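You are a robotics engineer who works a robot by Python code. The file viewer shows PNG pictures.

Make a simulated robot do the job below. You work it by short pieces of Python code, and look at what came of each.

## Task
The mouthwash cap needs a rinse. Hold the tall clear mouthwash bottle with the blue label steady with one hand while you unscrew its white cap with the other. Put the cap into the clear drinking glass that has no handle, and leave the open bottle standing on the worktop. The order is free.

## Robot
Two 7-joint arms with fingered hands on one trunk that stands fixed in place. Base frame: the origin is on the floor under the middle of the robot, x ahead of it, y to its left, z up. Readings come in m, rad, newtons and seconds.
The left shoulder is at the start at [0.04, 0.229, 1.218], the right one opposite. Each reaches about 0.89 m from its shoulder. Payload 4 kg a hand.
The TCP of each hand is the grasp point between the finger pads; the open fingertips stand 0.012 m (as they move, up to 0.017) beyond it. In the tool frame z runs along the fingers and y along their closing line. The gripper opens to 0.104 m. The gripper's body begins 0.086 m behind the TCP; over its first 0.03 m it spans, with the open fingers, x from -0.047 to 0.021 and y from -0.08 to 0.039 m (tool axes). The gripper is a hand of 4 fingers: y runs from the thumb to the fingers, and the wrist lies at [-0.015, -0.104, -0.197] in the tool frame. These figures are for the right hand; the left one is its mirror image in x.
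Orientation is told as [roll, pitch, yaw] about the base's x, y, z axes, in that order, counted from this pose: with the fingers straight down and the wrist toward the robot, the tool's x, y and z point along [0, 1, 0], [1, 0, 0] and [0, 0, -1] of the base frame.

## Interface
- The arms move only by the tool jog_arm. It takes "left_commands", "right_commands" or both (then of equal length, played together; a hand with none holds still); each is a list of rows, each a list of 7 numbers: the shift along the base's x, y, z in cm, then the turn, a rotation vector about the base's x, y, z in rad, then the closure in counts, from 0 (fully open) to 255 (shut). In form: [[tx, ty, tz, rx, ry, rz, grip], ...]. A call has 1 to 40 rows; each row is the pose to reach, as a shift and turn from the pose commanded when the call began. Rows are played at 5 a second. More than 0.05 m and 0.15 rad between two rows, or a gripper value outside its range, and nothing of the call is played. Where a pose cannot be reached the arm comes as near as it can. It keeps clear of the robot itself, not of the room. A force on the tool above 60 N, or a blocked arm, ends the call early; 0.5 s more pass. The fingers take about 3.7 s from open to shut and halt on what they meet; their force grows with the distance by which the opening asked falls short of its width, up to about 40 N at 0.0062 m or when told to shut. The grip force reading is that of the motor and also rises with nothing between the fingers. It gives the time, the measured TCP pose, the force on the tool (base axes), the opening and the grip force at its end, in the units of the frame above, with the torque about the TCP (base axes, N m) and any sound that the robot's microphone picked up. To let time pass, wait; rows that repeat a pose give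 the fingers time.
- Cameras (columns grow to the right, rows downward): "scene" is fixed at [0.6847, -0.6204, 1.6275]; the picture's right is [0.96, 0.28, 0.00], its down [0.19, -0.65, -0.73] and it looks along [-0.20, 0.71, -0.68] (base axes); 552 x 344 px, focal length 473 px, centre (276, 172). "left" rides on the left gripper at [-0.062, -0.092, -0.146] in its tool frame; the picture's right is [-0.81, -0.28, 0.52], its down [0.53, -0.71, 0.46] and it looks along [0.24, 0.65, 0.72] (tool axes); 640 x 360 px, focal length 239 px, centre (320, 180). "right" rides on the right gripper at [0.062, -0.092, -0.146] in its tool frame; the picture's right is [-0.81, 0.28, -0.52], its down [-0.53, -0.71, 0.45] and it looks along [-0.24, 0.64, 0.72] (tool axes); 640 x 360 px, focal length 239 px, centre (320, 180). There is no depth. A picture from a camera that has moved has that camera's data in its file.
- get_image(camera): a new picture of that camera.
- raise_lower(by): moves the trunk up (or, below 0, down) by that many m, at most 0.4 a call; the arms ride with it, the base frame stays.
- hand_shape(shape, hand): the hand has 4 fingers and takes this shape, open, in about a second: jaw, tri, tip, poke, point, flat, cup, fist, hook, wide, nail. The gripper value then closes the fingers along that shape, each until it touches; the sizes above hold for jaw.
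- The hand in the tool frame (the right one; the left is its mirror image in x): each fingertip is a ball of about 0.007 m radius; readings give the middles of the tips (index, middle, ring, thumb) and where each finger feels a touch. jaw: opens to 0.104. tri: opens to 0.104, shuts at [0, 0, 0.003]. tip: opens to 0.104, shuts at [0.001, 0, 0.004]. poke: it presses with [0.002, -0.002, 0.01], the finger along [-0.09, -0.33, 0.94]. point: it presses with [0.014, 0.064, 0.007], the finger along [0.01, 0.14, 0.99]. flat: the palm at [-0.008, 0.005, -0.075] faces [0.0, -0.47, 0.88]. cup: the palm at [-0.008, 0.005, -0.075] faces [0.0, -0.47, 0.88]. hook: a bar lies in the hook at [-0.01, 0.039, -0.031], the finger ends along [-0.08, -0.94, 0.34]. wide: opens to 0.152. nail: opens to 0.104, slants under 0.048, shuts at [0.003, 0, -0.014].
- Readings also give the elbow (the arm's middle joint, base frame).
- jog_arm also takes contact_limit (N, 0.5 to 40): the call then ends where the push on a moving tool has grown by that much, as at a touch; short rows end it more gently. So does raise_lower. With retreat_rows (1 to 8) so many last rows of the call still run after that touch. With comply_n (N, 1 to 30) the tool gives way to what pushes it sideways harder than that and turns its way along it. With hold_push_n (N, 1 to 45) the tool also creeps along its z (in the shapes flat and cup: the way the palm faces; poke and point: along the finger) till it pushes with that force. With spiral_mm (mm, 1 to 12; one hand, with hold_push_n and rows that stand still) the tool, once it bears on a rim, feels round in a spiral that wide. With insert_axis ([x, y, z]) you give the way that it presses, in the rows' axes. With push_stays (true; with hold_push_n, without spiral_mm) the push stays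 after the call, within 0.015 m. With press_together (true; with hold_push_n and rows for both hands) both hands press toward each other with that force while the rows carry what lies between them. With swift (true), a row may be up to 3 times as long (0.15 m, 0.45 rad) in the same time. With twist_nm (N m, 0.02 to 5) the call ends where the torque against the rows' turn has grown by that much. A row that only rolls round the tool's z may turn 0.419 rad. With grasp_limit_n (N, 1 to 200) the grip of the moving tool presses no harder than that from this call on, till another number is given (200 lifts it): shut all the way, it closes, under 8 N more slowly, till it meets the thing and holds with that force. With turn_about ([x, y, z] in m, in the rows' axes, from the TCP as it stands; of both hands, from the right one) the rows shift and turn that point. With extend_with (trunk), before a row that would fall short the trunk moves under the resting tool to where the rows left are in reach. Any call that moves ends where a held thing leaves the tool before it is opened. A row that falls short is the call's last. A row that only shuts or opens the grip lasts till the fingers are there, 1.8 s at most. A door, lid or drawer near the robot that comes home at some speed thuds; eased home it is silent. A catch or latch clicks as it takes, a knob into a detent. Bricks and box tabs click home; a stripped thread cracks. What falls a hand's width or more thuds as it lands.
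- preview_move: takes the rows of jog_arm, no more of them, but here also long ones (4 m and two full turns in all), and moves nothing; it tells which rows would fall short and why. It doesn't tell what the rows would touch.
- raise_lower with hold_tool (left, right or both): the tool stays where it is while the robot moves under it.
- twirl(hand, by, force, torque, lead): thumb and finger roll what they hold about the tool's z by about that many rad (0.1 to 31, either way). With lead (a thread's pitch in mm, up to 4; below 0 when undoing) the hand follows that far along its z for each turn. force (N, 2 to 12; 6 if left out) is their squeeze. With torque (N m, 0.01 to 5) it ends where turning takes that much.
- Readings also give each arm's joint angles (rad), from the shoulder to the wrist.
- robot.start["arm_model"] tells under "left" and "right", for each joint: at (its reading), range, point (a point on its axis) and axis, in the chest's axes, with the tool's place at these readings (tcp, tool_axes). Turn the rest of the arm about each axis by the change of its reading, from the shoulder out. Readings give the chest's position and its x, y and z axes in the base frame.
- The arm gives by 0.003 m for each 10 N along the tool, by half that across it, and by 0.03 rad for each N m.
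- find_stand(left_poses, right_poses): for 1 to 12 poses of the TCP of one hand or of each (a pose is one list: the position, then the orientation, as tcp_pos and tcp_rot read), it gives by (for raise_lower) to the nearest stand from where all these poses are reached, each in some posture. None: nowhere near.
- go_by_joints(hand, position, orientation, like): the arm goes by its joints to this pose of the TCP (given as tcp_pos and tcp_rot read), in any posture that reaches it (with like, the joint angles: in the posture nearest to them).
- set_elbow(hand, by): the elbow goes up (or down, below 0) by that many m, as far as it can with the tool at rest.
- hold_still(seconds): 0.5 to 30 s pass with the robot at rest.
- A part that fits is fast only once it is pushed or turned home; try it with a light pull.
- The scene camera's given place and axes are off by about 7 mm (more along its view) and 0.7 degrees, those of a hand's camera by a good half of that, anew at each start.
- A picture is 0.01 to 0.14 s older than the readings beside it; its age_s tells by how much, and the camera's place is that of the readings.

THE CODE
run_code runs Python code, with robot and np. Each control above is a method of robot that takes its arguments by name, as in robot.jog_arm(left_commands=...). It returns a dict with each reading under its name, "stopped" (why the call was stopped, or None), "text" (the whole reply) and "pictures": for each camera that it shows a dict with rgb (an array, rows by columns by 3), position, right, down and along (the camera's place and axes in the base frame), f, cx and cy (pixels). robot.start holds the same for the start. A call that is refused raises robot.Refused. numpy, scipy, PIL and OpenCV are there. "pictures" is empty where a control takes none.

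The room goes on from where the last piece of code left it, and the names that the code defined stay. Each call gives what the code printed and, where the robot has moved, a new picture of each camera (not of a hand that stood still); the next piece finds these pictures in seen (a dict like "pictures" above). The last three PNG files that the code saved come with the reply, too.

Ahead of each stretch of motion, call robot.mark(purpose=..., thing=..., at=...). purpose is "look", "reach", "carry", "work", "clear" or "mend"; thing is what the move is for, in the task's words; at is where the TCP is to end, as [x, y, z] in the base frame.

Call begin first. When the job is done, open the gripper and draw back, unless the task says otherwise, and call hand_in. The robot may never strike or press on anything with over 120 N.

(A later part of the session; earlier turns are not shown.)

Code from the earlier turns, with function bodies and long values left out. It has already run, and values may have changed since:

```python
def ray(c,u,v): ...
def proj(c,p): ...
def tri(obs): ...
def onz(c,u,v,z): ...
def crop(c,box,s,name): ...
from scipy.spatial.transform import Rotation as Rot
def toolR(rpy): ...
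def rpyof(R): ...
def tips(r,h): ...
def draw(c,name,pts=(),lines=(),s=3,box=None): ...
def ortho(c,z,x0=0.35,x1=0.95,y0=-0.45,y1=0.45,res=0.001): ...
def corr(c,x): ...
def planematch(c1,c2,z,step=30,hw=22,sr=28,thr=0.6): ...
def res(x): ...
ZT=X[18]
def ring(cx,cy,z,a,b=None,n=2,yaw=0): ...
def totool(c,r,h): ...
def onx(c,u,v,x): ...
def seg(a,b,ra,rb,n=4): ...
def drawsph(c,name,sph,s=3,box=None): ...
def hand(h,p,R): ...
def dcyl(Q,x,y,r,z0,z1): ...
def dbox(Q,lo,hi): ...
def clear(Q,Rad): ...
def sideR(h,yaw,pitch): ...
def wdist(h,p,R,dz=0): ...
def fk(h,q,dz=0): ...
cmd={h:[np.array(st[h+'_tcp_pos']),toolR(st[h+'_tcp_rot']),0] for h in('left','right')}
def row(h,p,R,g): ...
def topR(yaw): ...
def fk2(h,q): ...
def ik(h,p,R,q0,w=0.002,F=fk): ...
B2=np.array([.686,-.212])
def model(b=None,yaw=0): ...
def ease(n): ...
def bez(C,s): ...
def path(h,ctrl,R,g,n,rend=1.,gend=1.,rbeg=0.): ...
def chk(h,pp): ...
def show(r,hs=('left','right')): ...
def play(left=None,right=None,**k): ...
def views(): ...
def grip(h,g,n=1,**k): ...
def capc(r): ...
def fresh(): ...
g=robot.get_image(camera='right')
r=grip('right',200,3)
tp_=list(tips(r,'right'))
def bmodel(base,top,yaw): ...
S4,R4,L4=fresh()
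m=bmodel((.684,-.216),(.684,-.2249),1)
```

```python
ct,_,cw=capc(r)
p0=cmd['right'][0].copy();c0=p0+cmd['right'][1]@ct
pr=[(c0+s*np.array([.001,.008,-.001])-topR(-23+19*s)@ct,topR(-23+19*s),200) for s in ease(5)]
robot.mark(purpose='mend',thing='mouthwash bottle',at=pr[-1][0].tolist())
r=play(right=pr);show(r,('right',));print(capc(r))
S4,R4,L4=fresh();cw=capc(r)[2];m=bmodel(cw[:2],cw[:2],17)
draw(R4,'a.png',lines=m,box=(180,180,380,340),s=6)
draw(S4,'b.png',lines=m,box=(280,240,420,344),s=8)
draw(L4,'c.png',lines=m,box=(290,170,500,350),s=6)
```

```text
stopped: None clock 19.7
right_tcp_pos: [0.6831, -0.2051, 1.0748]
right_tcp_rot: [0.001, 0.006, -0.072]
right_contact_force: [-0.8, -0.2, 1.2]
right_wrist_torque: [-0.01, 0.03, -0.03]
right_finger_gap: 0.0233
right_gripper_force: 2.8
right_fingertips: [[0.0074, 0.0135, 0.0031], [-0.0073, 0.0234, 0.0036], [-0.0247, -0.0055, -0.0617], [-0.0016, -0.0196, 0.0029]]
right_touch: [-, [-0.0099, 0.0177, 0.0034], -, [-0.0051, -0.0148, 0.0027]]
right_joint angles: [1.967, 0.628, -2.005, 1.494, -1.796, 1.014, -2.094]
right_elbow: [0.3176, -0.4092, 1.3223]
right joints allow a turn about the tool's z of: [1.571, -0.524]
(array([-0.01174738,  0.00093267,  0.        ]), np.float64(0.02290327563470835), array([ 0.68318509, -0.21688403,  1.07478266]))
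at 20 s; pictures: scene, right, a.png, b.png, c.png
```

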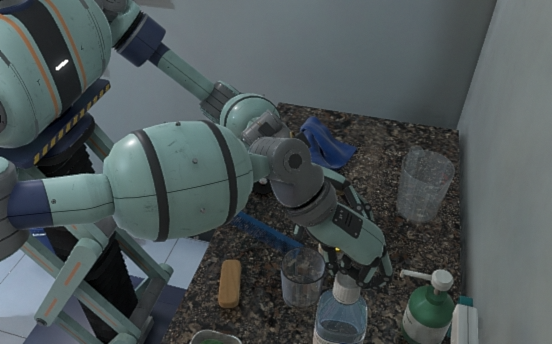

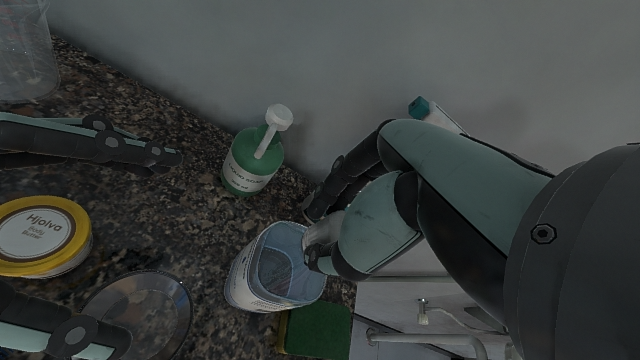

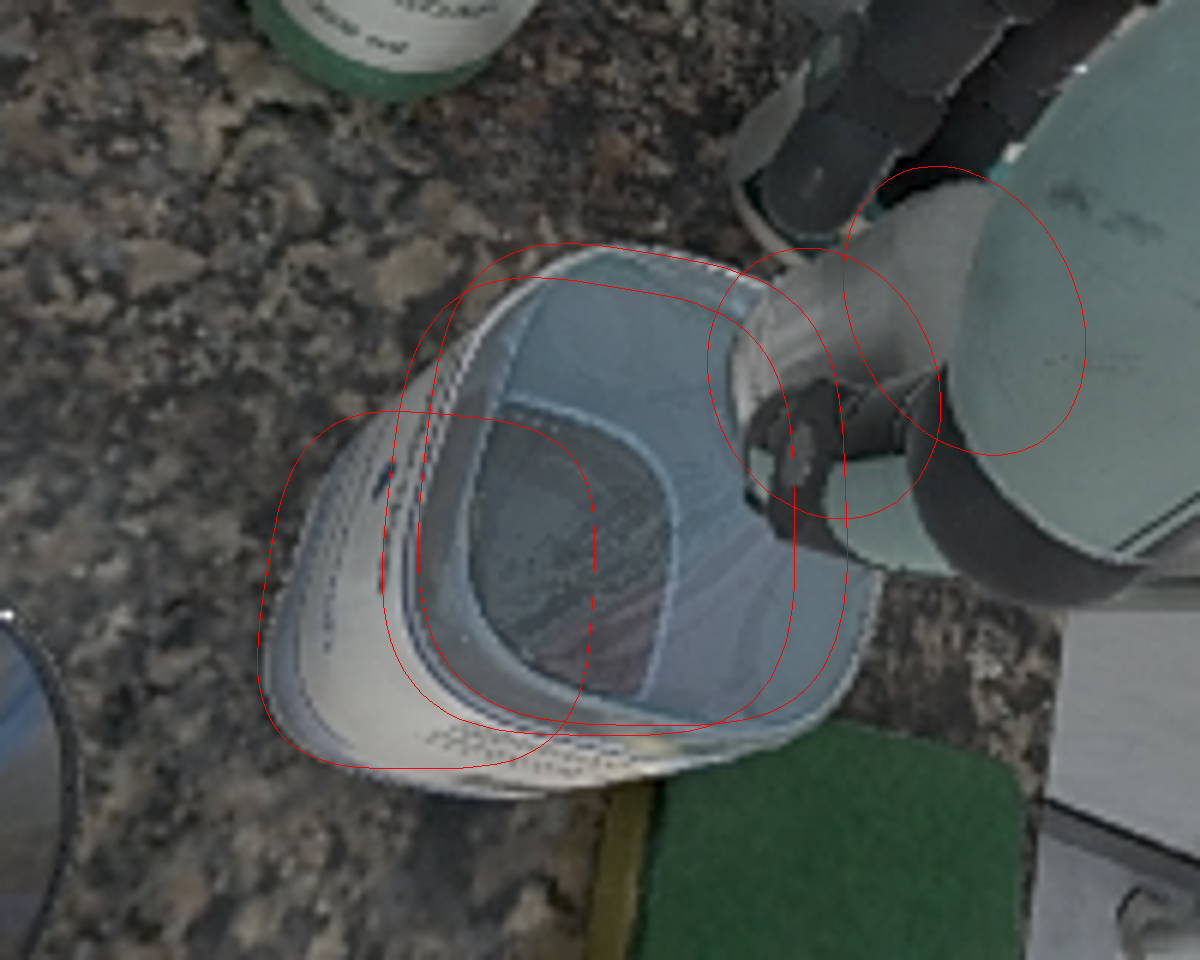

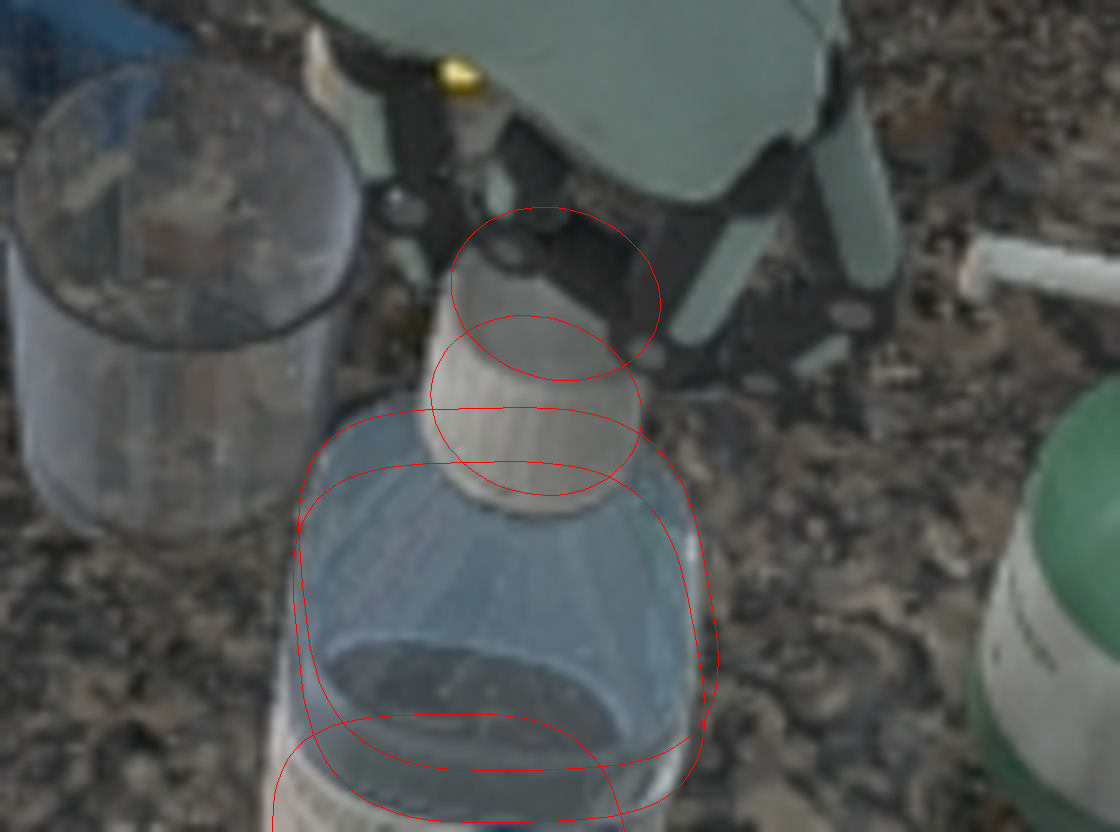

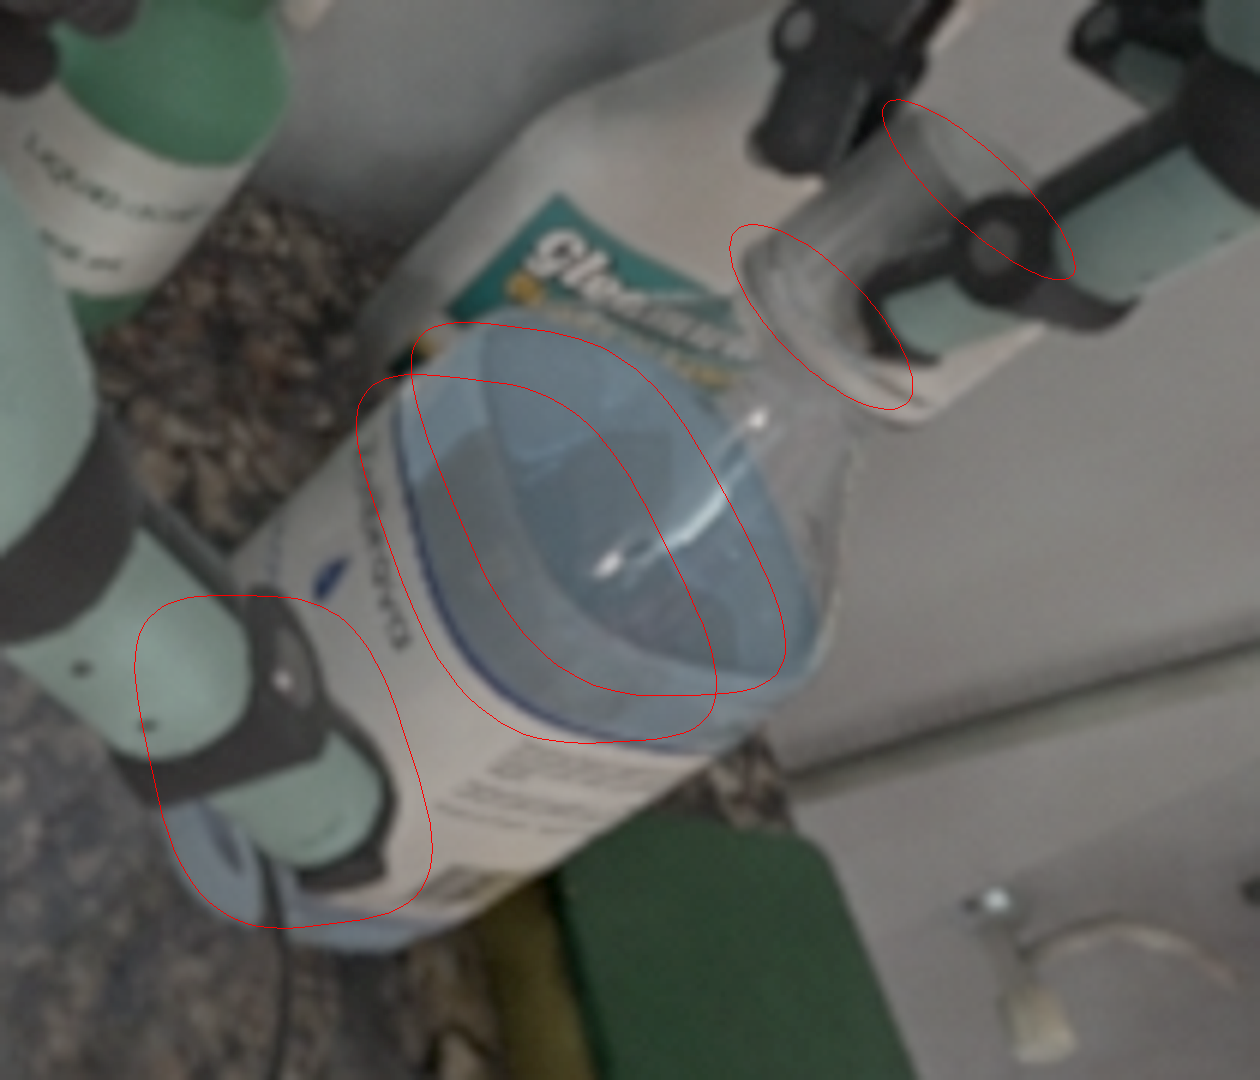

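```python
def bmodel(base,top,yaw,dz=0):
    base=np.array([*base,ZT]);ax=np.array([*top,1.072])-base;ax/=np.linalg.norm(ax);Rt=Rot.from_rotvec(np.cross([0,0,1],ax)).as_matrix();y=np.radians(yaw)
    lift=np.hypot(*ax[:2])*.033
    L_=[ring(0,0,.2147+dz,.018),ring(0,0,.180,.0188),ring(0,0,.007,.0375,.0375,3.3,y),ring(0,0,.107,.0385,.0385,3.3,y),ring(0,0,.130,.0385,.0385,3.3,y)]
    return [l@Rt.T+base+[0,0,lift] for l in L_]
B3=np.array([.6812,-.2198]);m=bmodel(B3,B3,8)
draw(R4,'a.png',lines=m,box=(180,180,380,340),s=5)
draw(S4,'b.png',lines=m,box=(280,240,420,344),s=6)
draw(L4,'c.png',lines=m,box=(290,170,500,350),s=5)
for yaw in(-82,-78,-74):
  for pit in(20,25,30):
    for z in(.974,.98):
        R=sideR('left',yaw,pit);p=np.array([*B3,z])-.008*R[:,2]
        c=chk('left',[(p-t*R[:,2],R,0) for t in np.linspace(0,.1,11)]);print(yaw,pit,z,round(wdist('left',p,R),3),{k:v for k,v in c.items() if v<.04})
```

```text
-82 20 0.974 0.606 {'glass': 0.008, 'noz': 0.017}
-82 20 0.98 0.605 {'glass': 0.014, 'noz': 0.015}
-82 25 0.974 0.604 {'glass': 0.019, 'noz': 0.015}
-82 25 0.98 0.603 {'glass': 0.024, 'noz': 0.013}
-82 30 0.974 0.604 {'glass': 0.028, 'noz': 0.013}
-82 30 0.98 0.603 {'glass': 0.033, 'noz': 0.012}
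-78 20 0.974 0.6 {'glass': 0.006, 'noz': 0.021}
-78 20 0.98 0.598 {'glass': 0.012, 'noz': 0.02}
-78 25 0.974 0.599 {'glass': 0.016, 'noz': 0.02}
-78 25 0.98 0.597 {'glass': 0.022, 'noz': 0.018}
-78 30 0.974 0.599 {'glass': 0.026, 'noz': 0.018}
-78 30 0.98 0.597 {'glass': 0.032, 'noz': 0.017}
-74 20 0.974 0.596 {'glass': 0.005, 'noz': 0.025}
-74 20 0.98 0.594 {'glass': 0.011, 'noz': 0.024}
-74 25 0.974 0.594 {'glass': 0.015, 'noz': 0.024}
-74 25 0.98 0.593 {'glass': 0.02, 'noz': 0.022}
-74 30 0.974 0.595 {'glass': 0.024, 'noz': 0.023}
-74 30 0.98 0.593 {'glass': 0.029, 'noz': 0.021}
at 20 s; pictures: a.png, b.png, c.png
```

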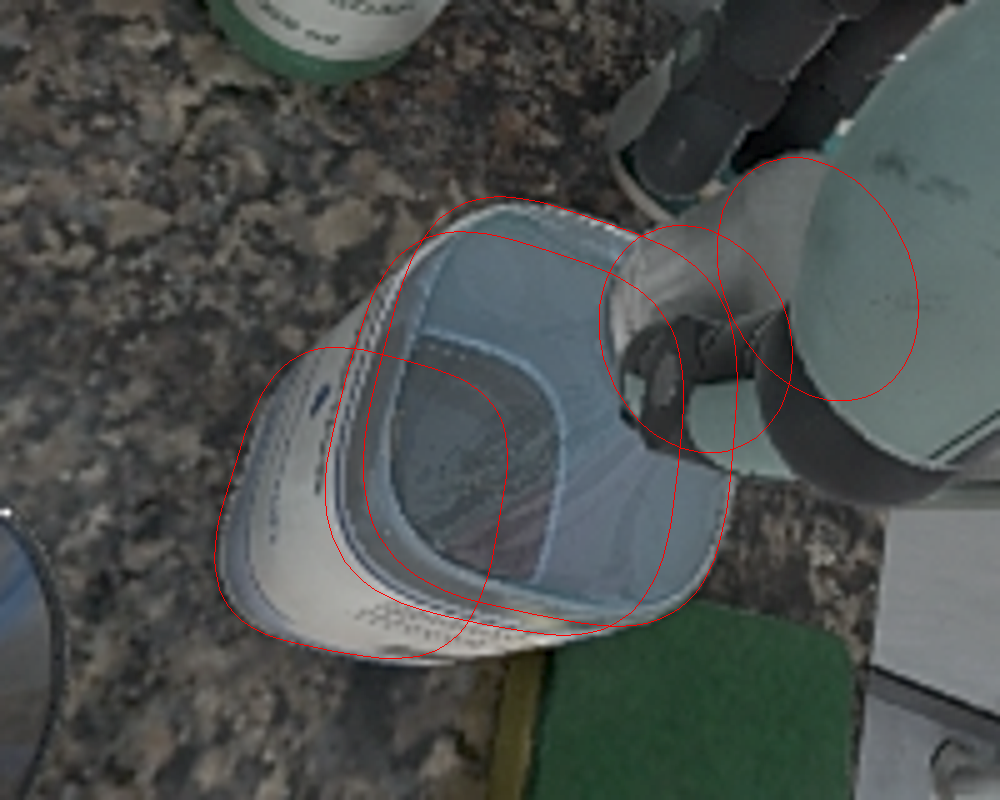

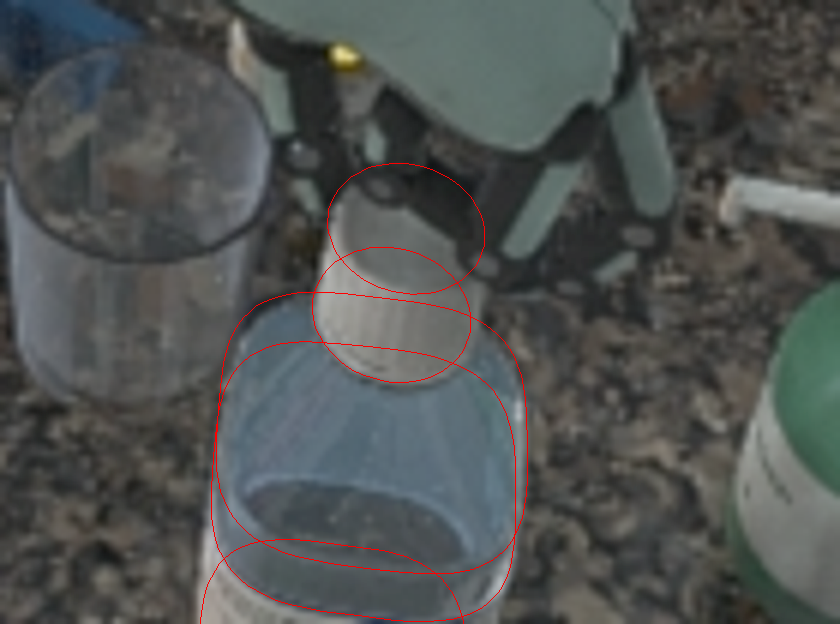

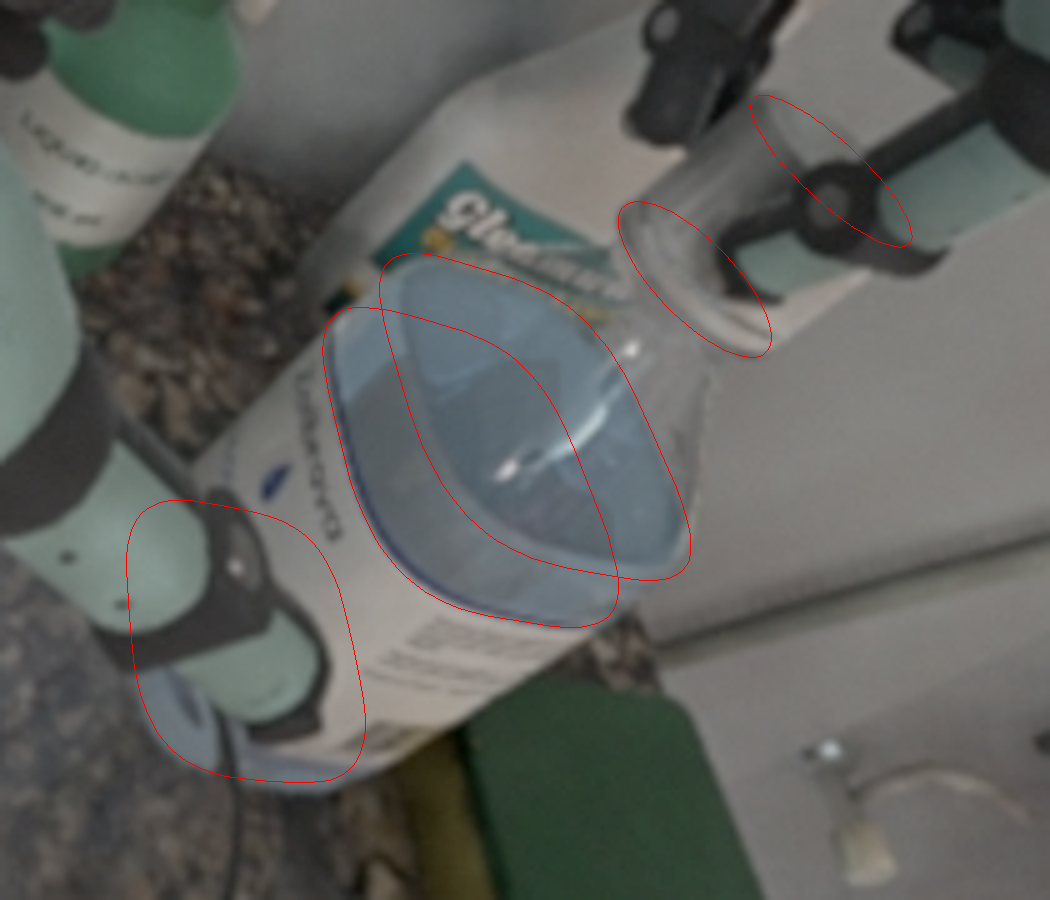

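```python
B3=np.array([.6808,-.2203])
RL=sideR('left',-79,25);PL=np.array([*B3,.978])-.007*RL[:,2]
n=15
pl=path('left',[PL-.07*RL[:,2],PL-.035*RL[:,2],PL],RL,0,n,rend=.6)
p0=cmd['right'][0].copy();PC=np.array([*B3,1.075]);pr=[]
ys=np.r_[[-4]*4,-4-66*ease(11)]
for i in range(n): pr.append((p0+(PC-p0)*np.clip((i-1)/4,0,1),topR(ys[i]),115))
print(chk('left',pl))
t=robot.preview_move(left_commands=[row('left',*x) for x in pl],right_commands=[row('right',*x) for x in pr])['text'];print(t)
if 'every row' in t:
    robot.mark(purpose='reach',thing='mouthwash bottle',at=PL.tolist())
    r=play(left=pl,right=pr);show(r)
    S4,R4,L4=fresh();m=bmodel(B3,B3,7);tp_=list(tips(r,'right'))+list(tips(r,'left'))
    draw(R4,'a.png',pts=tp_,lines=m,box=(60,120,380,360),s=4)
    draw(S4,'b.png',pts=tp_,lines=m,box=(250,200,460,344),s=6)
    draw(L4,'c.png',pts=tp_,lines=m,box=(200,60,520,350),s=4)
```

```text
{'glass': 0.02, 'tub': 0.075, 'pump': 0.046, 'noz': 0.018, 'spray': 0.063, 'jug': 0.16, 'top': 0.074, 'wall': 0.137, 'sponge': 0.078}
every row is in reach
left fingertips at the last pose, as now bent (base frame): [[0.736, -0.208, 0.985], [0.735, -0.201, 0.969], [0.734, -0.19, 0.955], [0.62, -0.227, 0.979]]
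right fingertips at the last pose, as now bent (base frame): [[0.693, -0.23, 1.072], [0.681, -0.245, 1.071], [0.656, -0.224, 1.137], [0.672, -0.202, 1.072]]
stopped: None clock 23.8
left_tcp_pos: [0.6769, -0.214, 0.9812]
left_tcp_rot: [-1.129, -0.003, 0.194]
left_contact_force: [0.9, 0.7, 0.0]
left_wrist_torque: [0.03, -0.01, 0.0]
left_finger_gap: 0.1038
left_gripper_force: 0.1
left_fingertips: [[-0.0065, 0.0575, 0.002], [0.0114, 0.0597, 0.0041], [0.0279, 0.0594, -0.001], [0.0, -0.0595, 0.0024]]
left_joint angles: [0.935, -0.03, -1.037, 1.18, 0.267, -0.572, 1.81]
left_elbow: [0.3241, 0.1932, 1.0259]
right_tcp_pos: [0.6814, -0.221, 1.0747]
right_tcp_rot: [0.0, 0.004, -1.216]
right_contact_force: [-1.0, 0.3, -0.4]
right_wrist_torque: [-0.02, -0.01, -0.04]
right_finger_gap: 0.0574
right_gripper_force: 0.0
right_fingertips: [[0.0086, 0.0351, 0.0038], [-0.0095, 0.0358, 0.004], [-0.0249, -0.0073, -0.0557], [0.0003, -0.037, 0.0033]]
right_joint angles: [1.946, 0.316, -2.086, 1.166, -1.688, 1.609, -1.164]
right_elbow: [0.3584, -0.3103, 1.3275]
left joints allow a turn about the tool's z of: [1.222, -1.396]
right joints allow a turn about the tool's z of: [0.524, -1.571]
at 24 s; pictures: scene, right, left, a.png, b.png, c.png
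```

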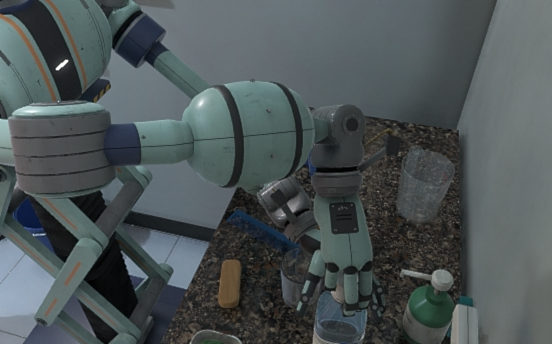

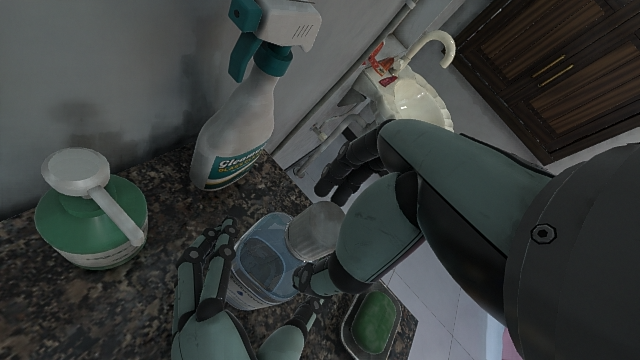

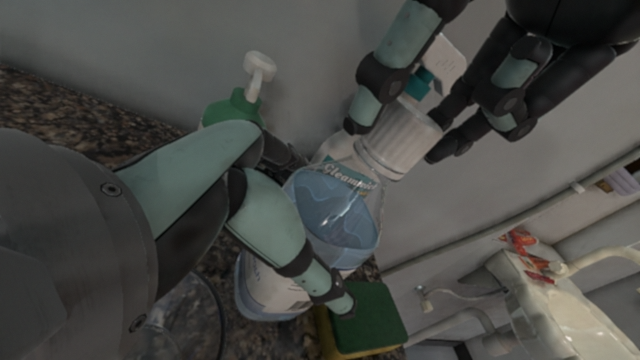

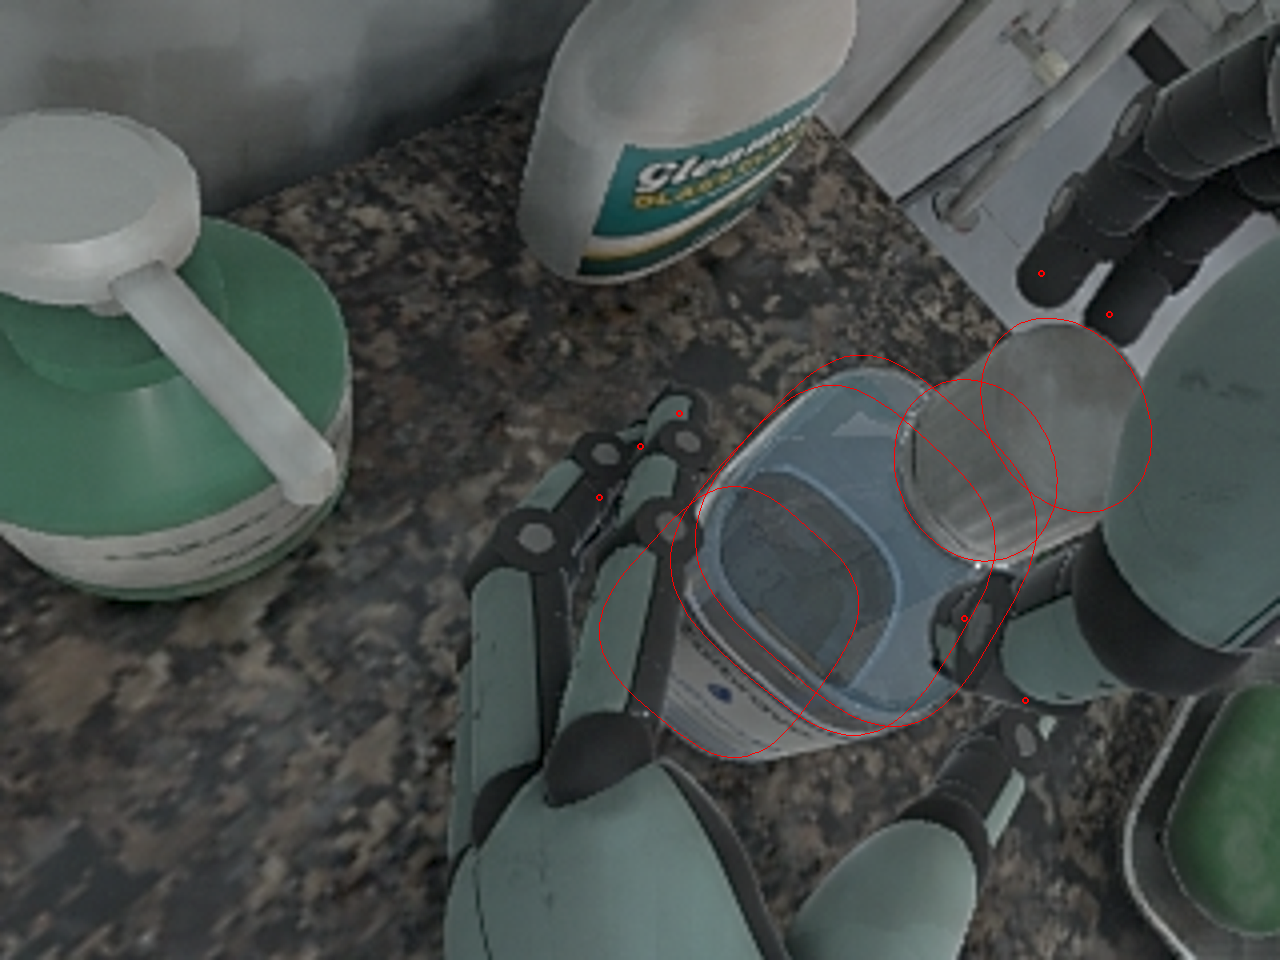

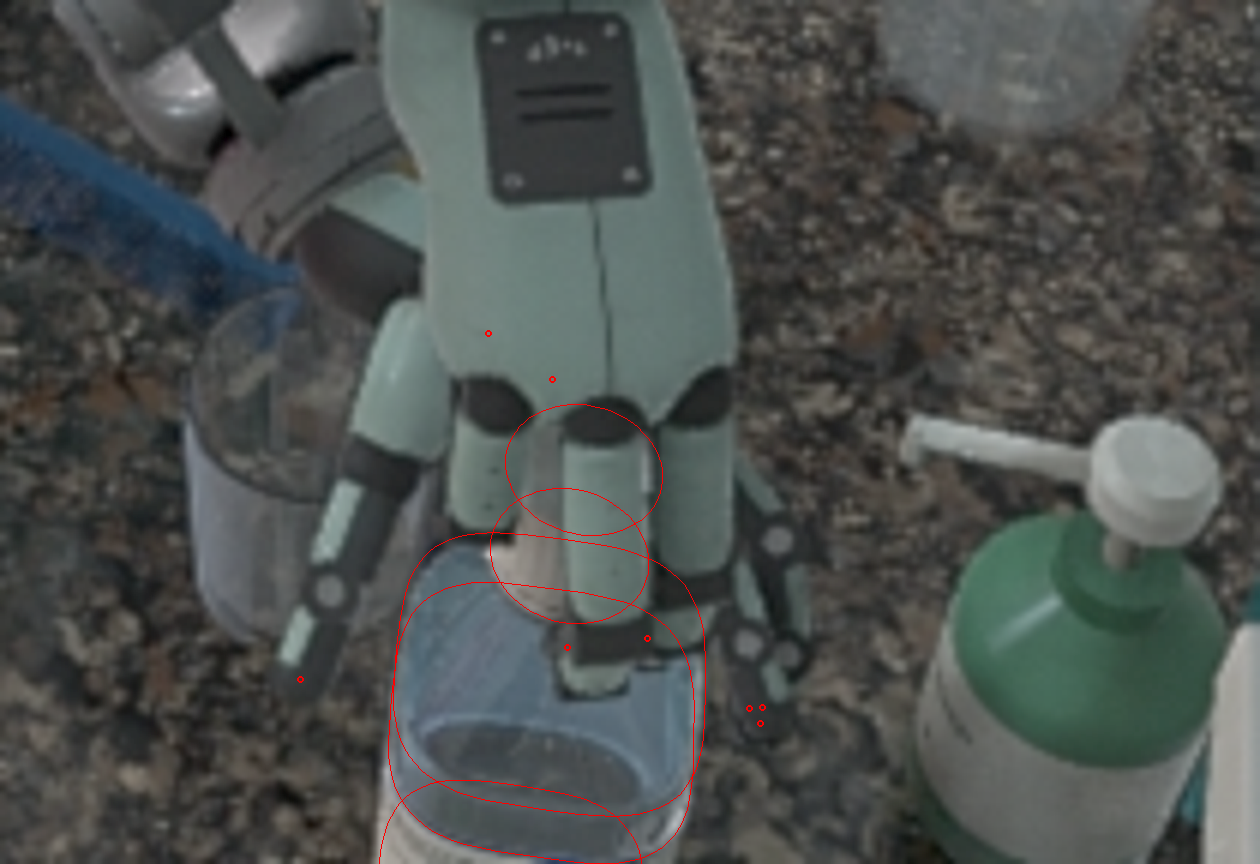

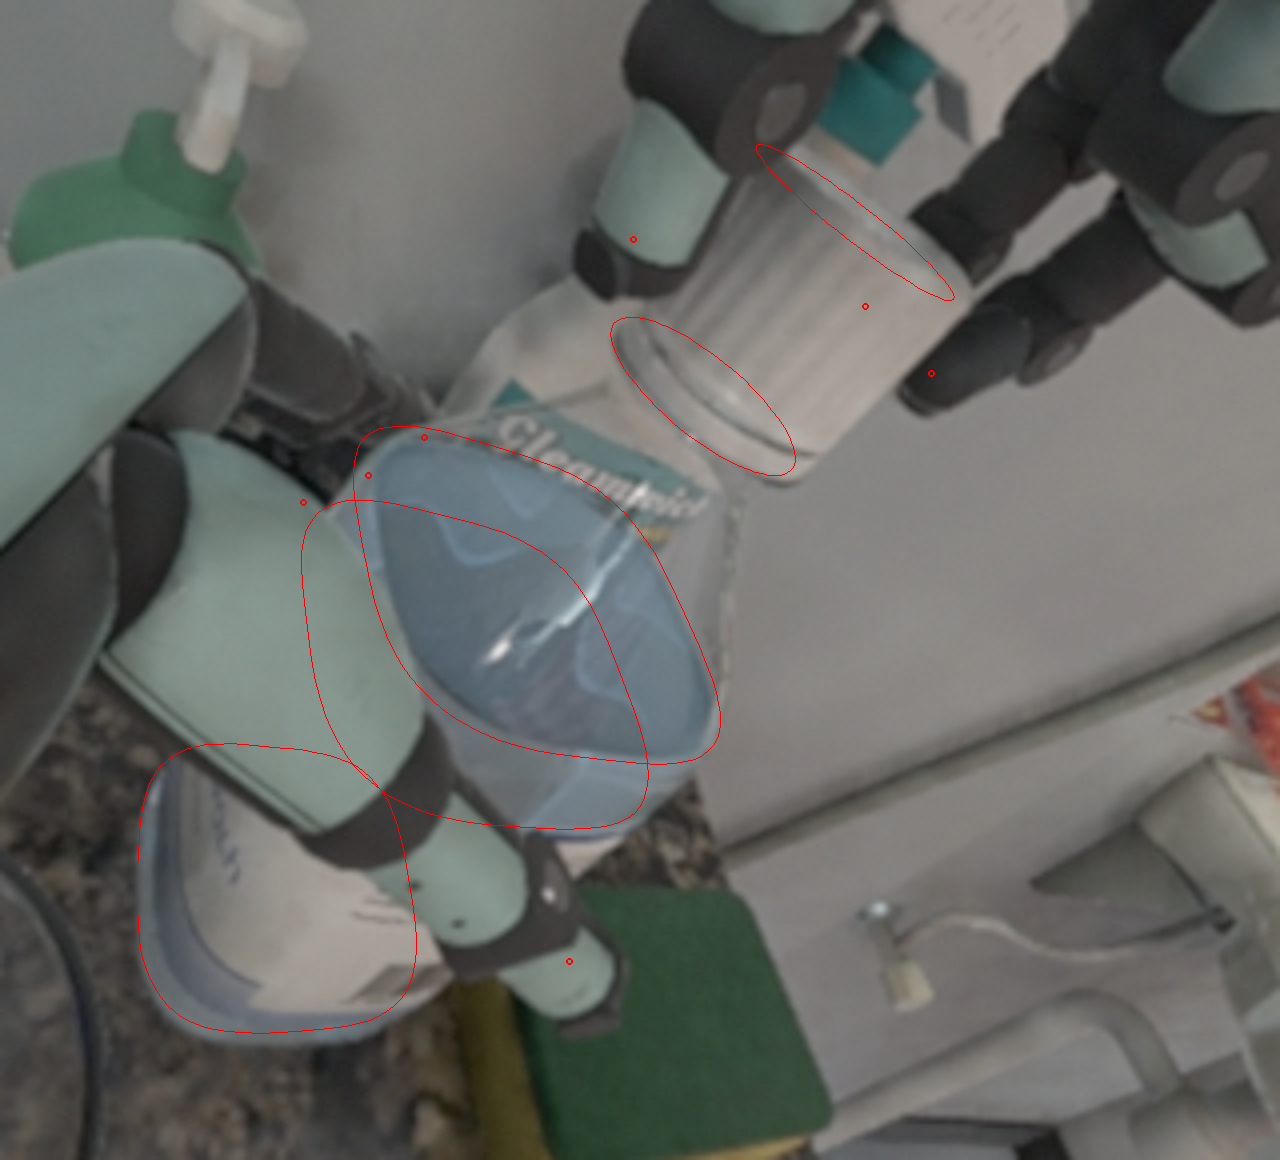

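```python
PL2=PL+[.004,.0005,0]
robot.mark(purpose='reach',thing='mouthwash bottle',at=PL2.tolist())
r=play(left=[(PL+(PL2-PL)*.5,RL,20),(PL2,RL,40),(PL2,RL,255),(PL2,RL,255),(PL2,RL,255)],grasp_limit_n=30);show(r)
S4,R4,L4=fresh();m=bmodel(B3,B3,7);tp_=list(tips(r,'right'))+list(tips(r,'left'))
draw(R4,'a.png',pts=tp_,lines=m,box=(150,150,380,360),s=5)
draw(S4,'b.png',pts=tp_,lines=m,box=(250,200,460,344),s=6)
draw(L4,'c.png',pts=tp_,lines=m,box=(200,60,520,350),s=4)
```

```text
stopped: None clock 26.5
left_tcp_pos: [0.6815, -0.2125, 0.9797]
left_tcp_rot: [-1.13, -0.007, 0.193]
left_contact_force: [1.5, 0.2, -0.3]
left_mean force: [0.43, 0.58, -0.07]
left_wrist_torque: [0.07, -0.11, -0.05]
left_finger_gap: 0.0754
left_gripper_force: 30.3
left_fingertips: [[-0.006, 0.0354, 0.0038], [0.0109, 0.0369, 0.0043], [0.027, 0.0365, 0.0], [-0.0001, -0.044, 0.0053]]
left_touch: [[-0.0059, 0.0321, 0.0042], [0.0104, 0.0321, 0.0037], [0.0271, 0.032, 0.0013], [-0.0005, -0.0387, 0.0055]]
left_joint angles: [0.981, -0.012, -1.101, 1.159, 0.272, -0.548, 1.878]
left_elbow: [0.3346, 0.1955, 1.0369]
right_tcp_pos: [0.6817, -0.221, 1.0746]
right_tcp_rot: [0.0, 0.004, -1.216]
right_contact_force: [0.3, 0.6, 0.5]
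right_mean force: [-0.12, 0.01, 0.03]
right_wrist_torque: [-0.01, -0.01, 0.01]
right_finger_gap: 0.0574
right_gripper_force: 0.0
right_fingertips: [[0.0086, 0.0351, 0.0038], [-0.0095, 0.0358, 0.004], [-0.0249, -0.0073, -0.0557], [0.0003, -0.037, 0.0033]]
right_joint angles: [1.946, 0.316, -2.086, 1.166, -1.688, 1.611, -1.164]
right_elbow: [0.3584, -0.3103, 1.3275]
left joints allow a turn about the tool's z of: [1.047, -1.396]
at 27 s; pictures: scene, left, a.png, b.png, c.png
```

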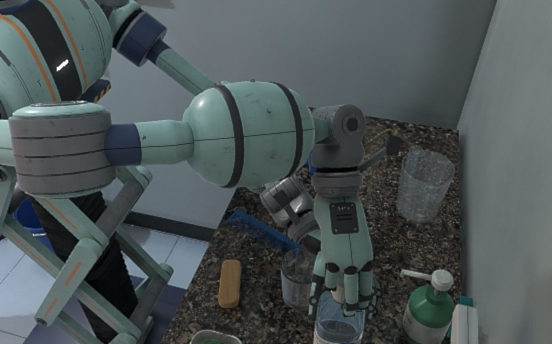

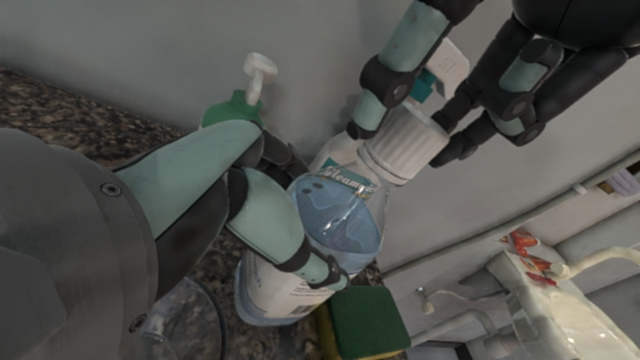

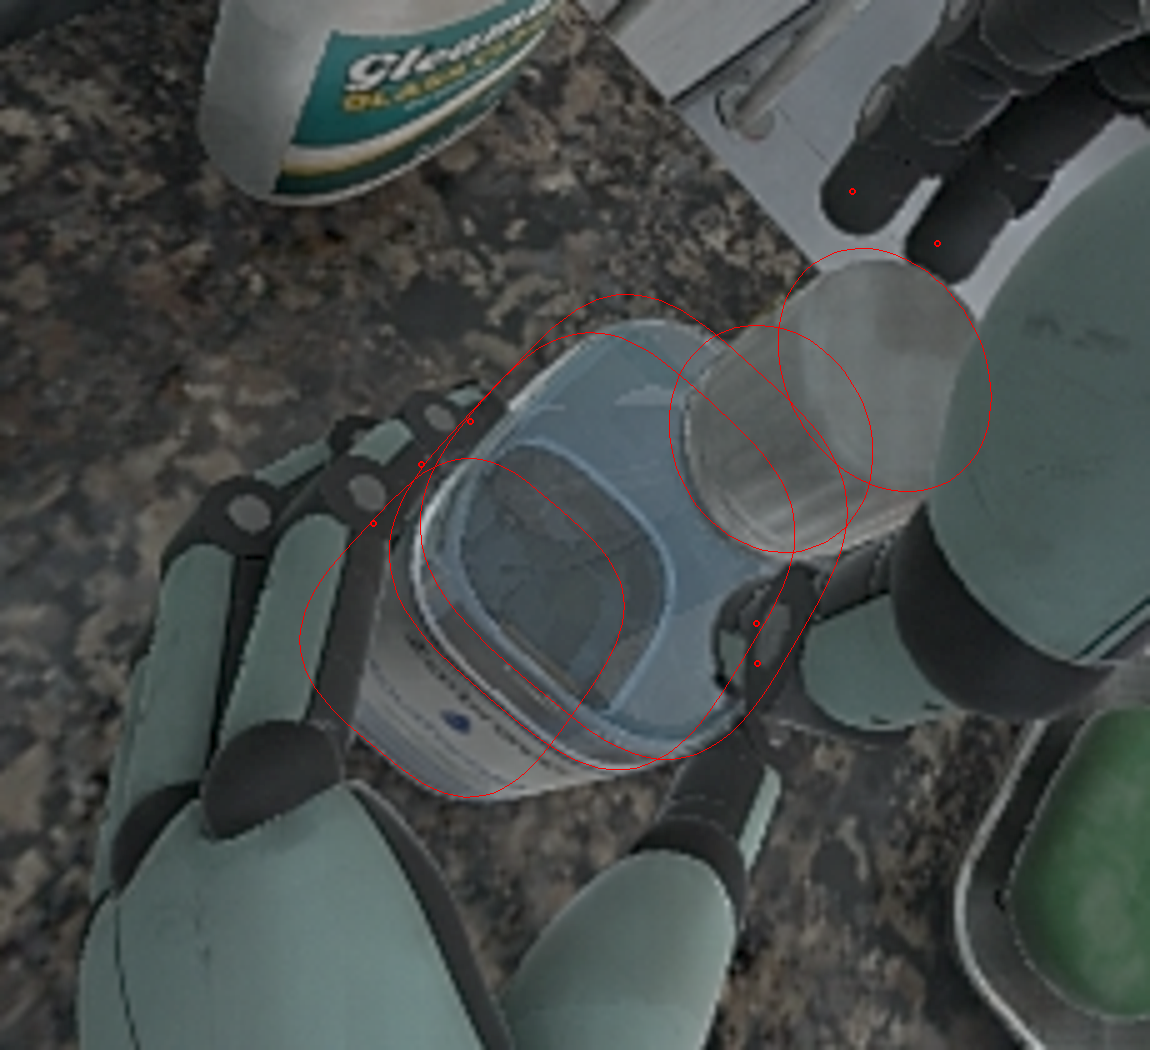

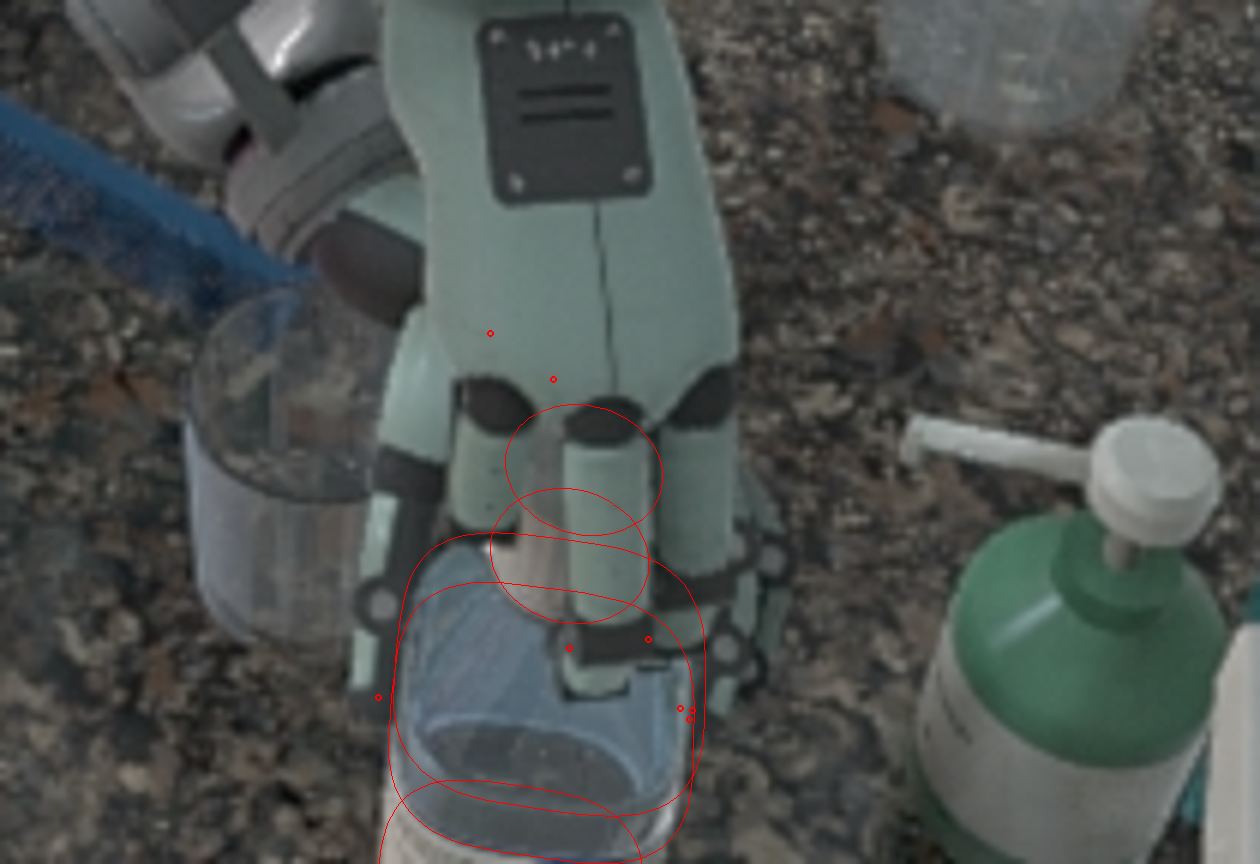

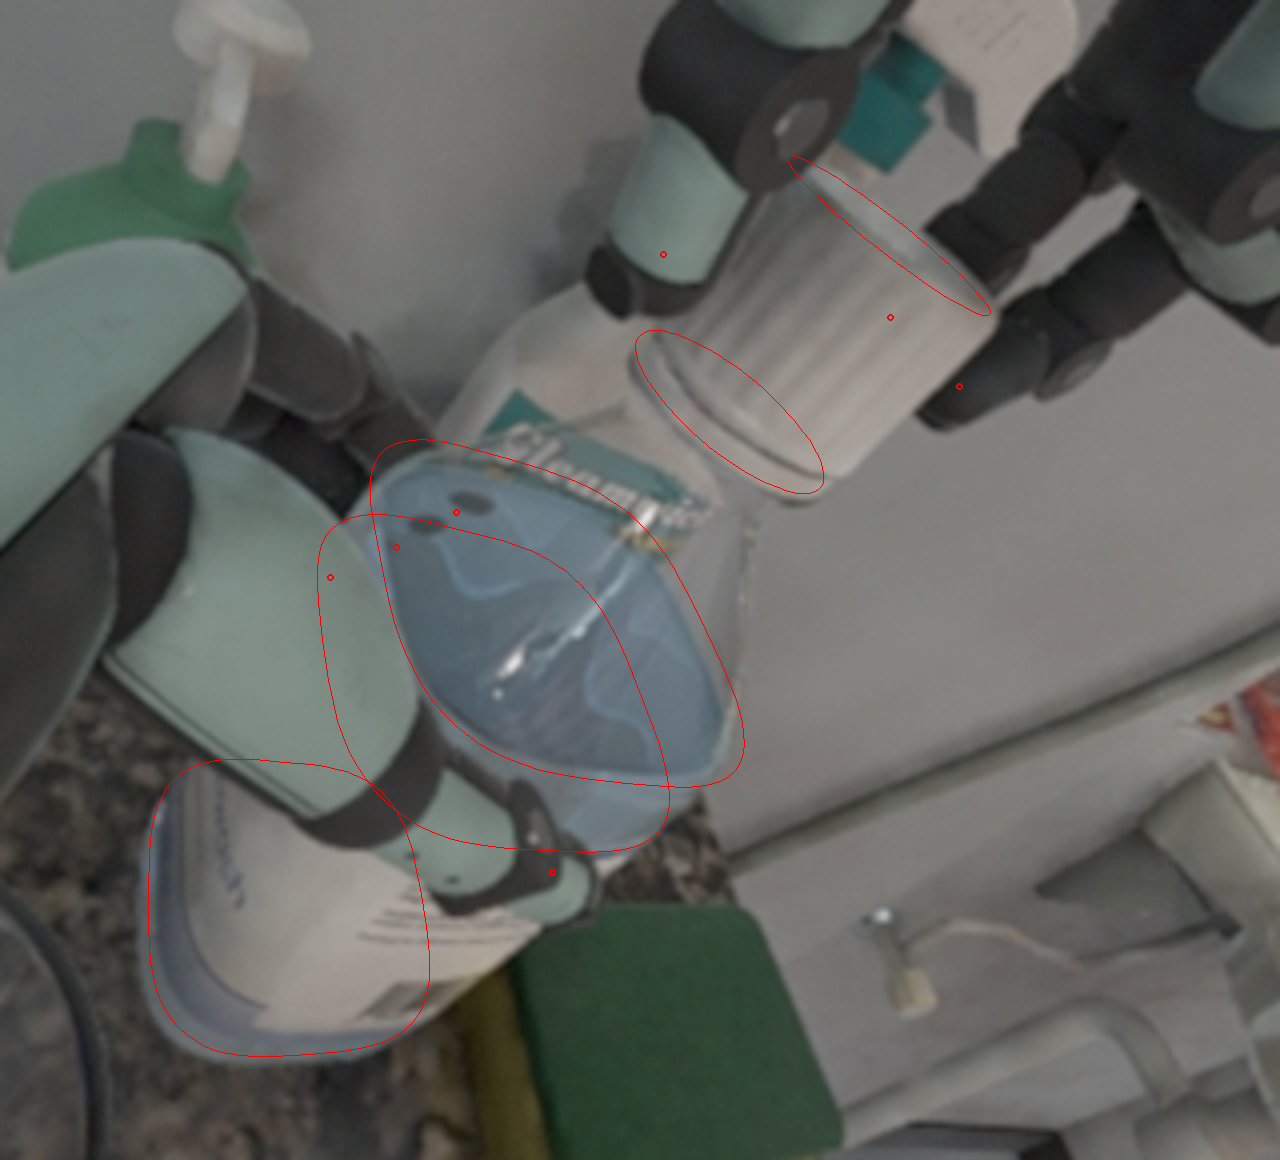

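```python
PC=np.array([.680,-.2203,1.075])
robot.mark(purpose='work',thing='white cap of the mouthwash bottle',at=PC.tolist())
r=play(right=[(PC,topR(-70),150),(PC,topR(-70),255),(PC,topR(-70),255)],grasp_limit_n=32);show(r);print(capc(r))
if r['right_gripper_force']>20:
    r=play(right=[(PC,topR(-70+48*s),255) for s in ease(9)],twist_nm=2.0);show(r);print(capc(r))
S4,R4,L4=fresh();m=bmodel(B3,B3,7);tp_=list(tips(r,'right'))+list(tips(r,'left'))
draw(L4,'c.png',pts=tp_,lines=m,box=(200,60,520,350),s=4)
```

```text
stopped: None clock 28.4
left_tcp_pos: [0.6818, -0.2144, 0.9797]
left_tcp_rot: [-1.131, -0.007, 0.195]
left_contact_force: [0.7, -1.6, -0.1]
left_mean force: [1.84, -1.97, 0.15]
left_wrist_torque: [0.08, -0.19, 0.05]
left_finger_gap: 0.0744
left_gripper_force: 30.0
left_fingertips: [[-0.006, 0.0354, 0.0038], [0.0114, 0.0363, 0.0042], [0.0268, 0.0358, -0.0005], [-0.0001, -0.044, 0.0053]]
left_touch: [[-0.0061, 0.0328, 0.0039], [0.0114, 0.0326, 0.0044], [0.0271, 0.0308, 0.0012], [0.0, -0.0399, 0.0039]]
left_joint angles: [0.977, -0.016, -1.1, 1.159, 0.265, -0.548, 1.881]
left_elbow: [0.3324, 0.1962, 1.0359]
right_tcp_pos: [0.6814, -0.2206, 1.0748]
right_tcp_rot: [0.0, 0.004, -1.216]
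right_contact_force: [-0.4, 2.9, 0.2]
right_mean force: [-0.05, 1.82, 0.39]
right_wrist_torque: [0.04, 0.02, 0.0]
right_finger_gap: 0.0276
right_gripper_force: 32.4
right_fingertips: [[0.0074, 0.0203, 0.0028], [-0.0077, 0.0227, 0.0027], [-0.0245, -0.0053, -0.0625], [0.0017, -0.0221, 0.0016]]
right_touch: [[0.006, 0.0179, 0.0029], [-0.0084, 0.0192, 0.0037], -, [-0.0001, -0.0172, 0.0021]]
right_joint angles: [1.946, 0.316, -2.086, 1.166, -1.688, 1.611, -1.164]
right_elbow: [0.3584, -0.3103, 1.3275]
right joints allow a turn about the tool's z of: [0.524, -1.571]
(array([-0.00353746,  0.00018723,  0.        ]), np.float64(0.022894356962678813), array([ 0.67814791, -0.22200448,  1.07479925]))
stopped: None clock 30.6
left_tcp_pos: [0.6851, -0.2107, 0.9796]
left_tcp_rot: [-1.128, -0.005, 0.219]
left_contact_force: [0.2, 1.9, -0.6]
left_wrist_torque: [0.08, -0.07, 0.7]
left_finger_gap: 0.0734
left_gripper_force: 29.9
left_fingertips: [[-0.0051, 0.0355, 0.0039], [0.0106, 0.0352, 0.0026], [0.0282, 0.0333, -0.0005], [-0.0024, -0.0441, 0.0044]]
left_touch: [[-0.0058, 0.0318, 0.0039], [0.0116, 0.0308, 0.0035], [0.0272, 0.0293, 0.0005], [-0.0027, -0.0393, 0.0025]]
left_joint angles: [0.967, -0.019, -1.082, 1.168, 0.229, -0.571, 1.901]
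left_elbow: [0.3303, 0.1957, 1.0366]
right_tcp_pos: [0.6807, -0.2218, 1.0763]
right_tcp_rot: [-0.009, -0.002, -0.406]
right_contact_force: [-0.2, -2.0, 0.4]
right_wrist_torque: [-0.14, -0.06, -0.75]
right_finger_gap: 0.0262
right_gripper_force: 31.5
right_fingertips: [[0.0093, 0.0232, 0.0038], [-0.0119, 0.0183, 0.0022], [-0.0244, -0.0034, -0.0646], [0.0136, -0.0199, 0.0024]]
right_touch: [[0.0086, 0.0189, 0.0038], [-0.0066, 0.0159, 0.0075], -, [0.012, -0.0157, 0.0022]]
right_joint angles: [1.995, 0.576, -2.053, 1.489, -1.857, 1.19, -1.751]
right_elbow: [0.3223, -0.3919, 1.3325]
right joints allow a turn about the tool's z of: [1.396, -0.873]
(array([0.0033025 , 0.00083714, 0.        ]), np.float64(0.023153131273832877), array([ 0.68277337, -0.21909673,  1.07627195]))
at 31 s; pictures: scene, right, c.png
```

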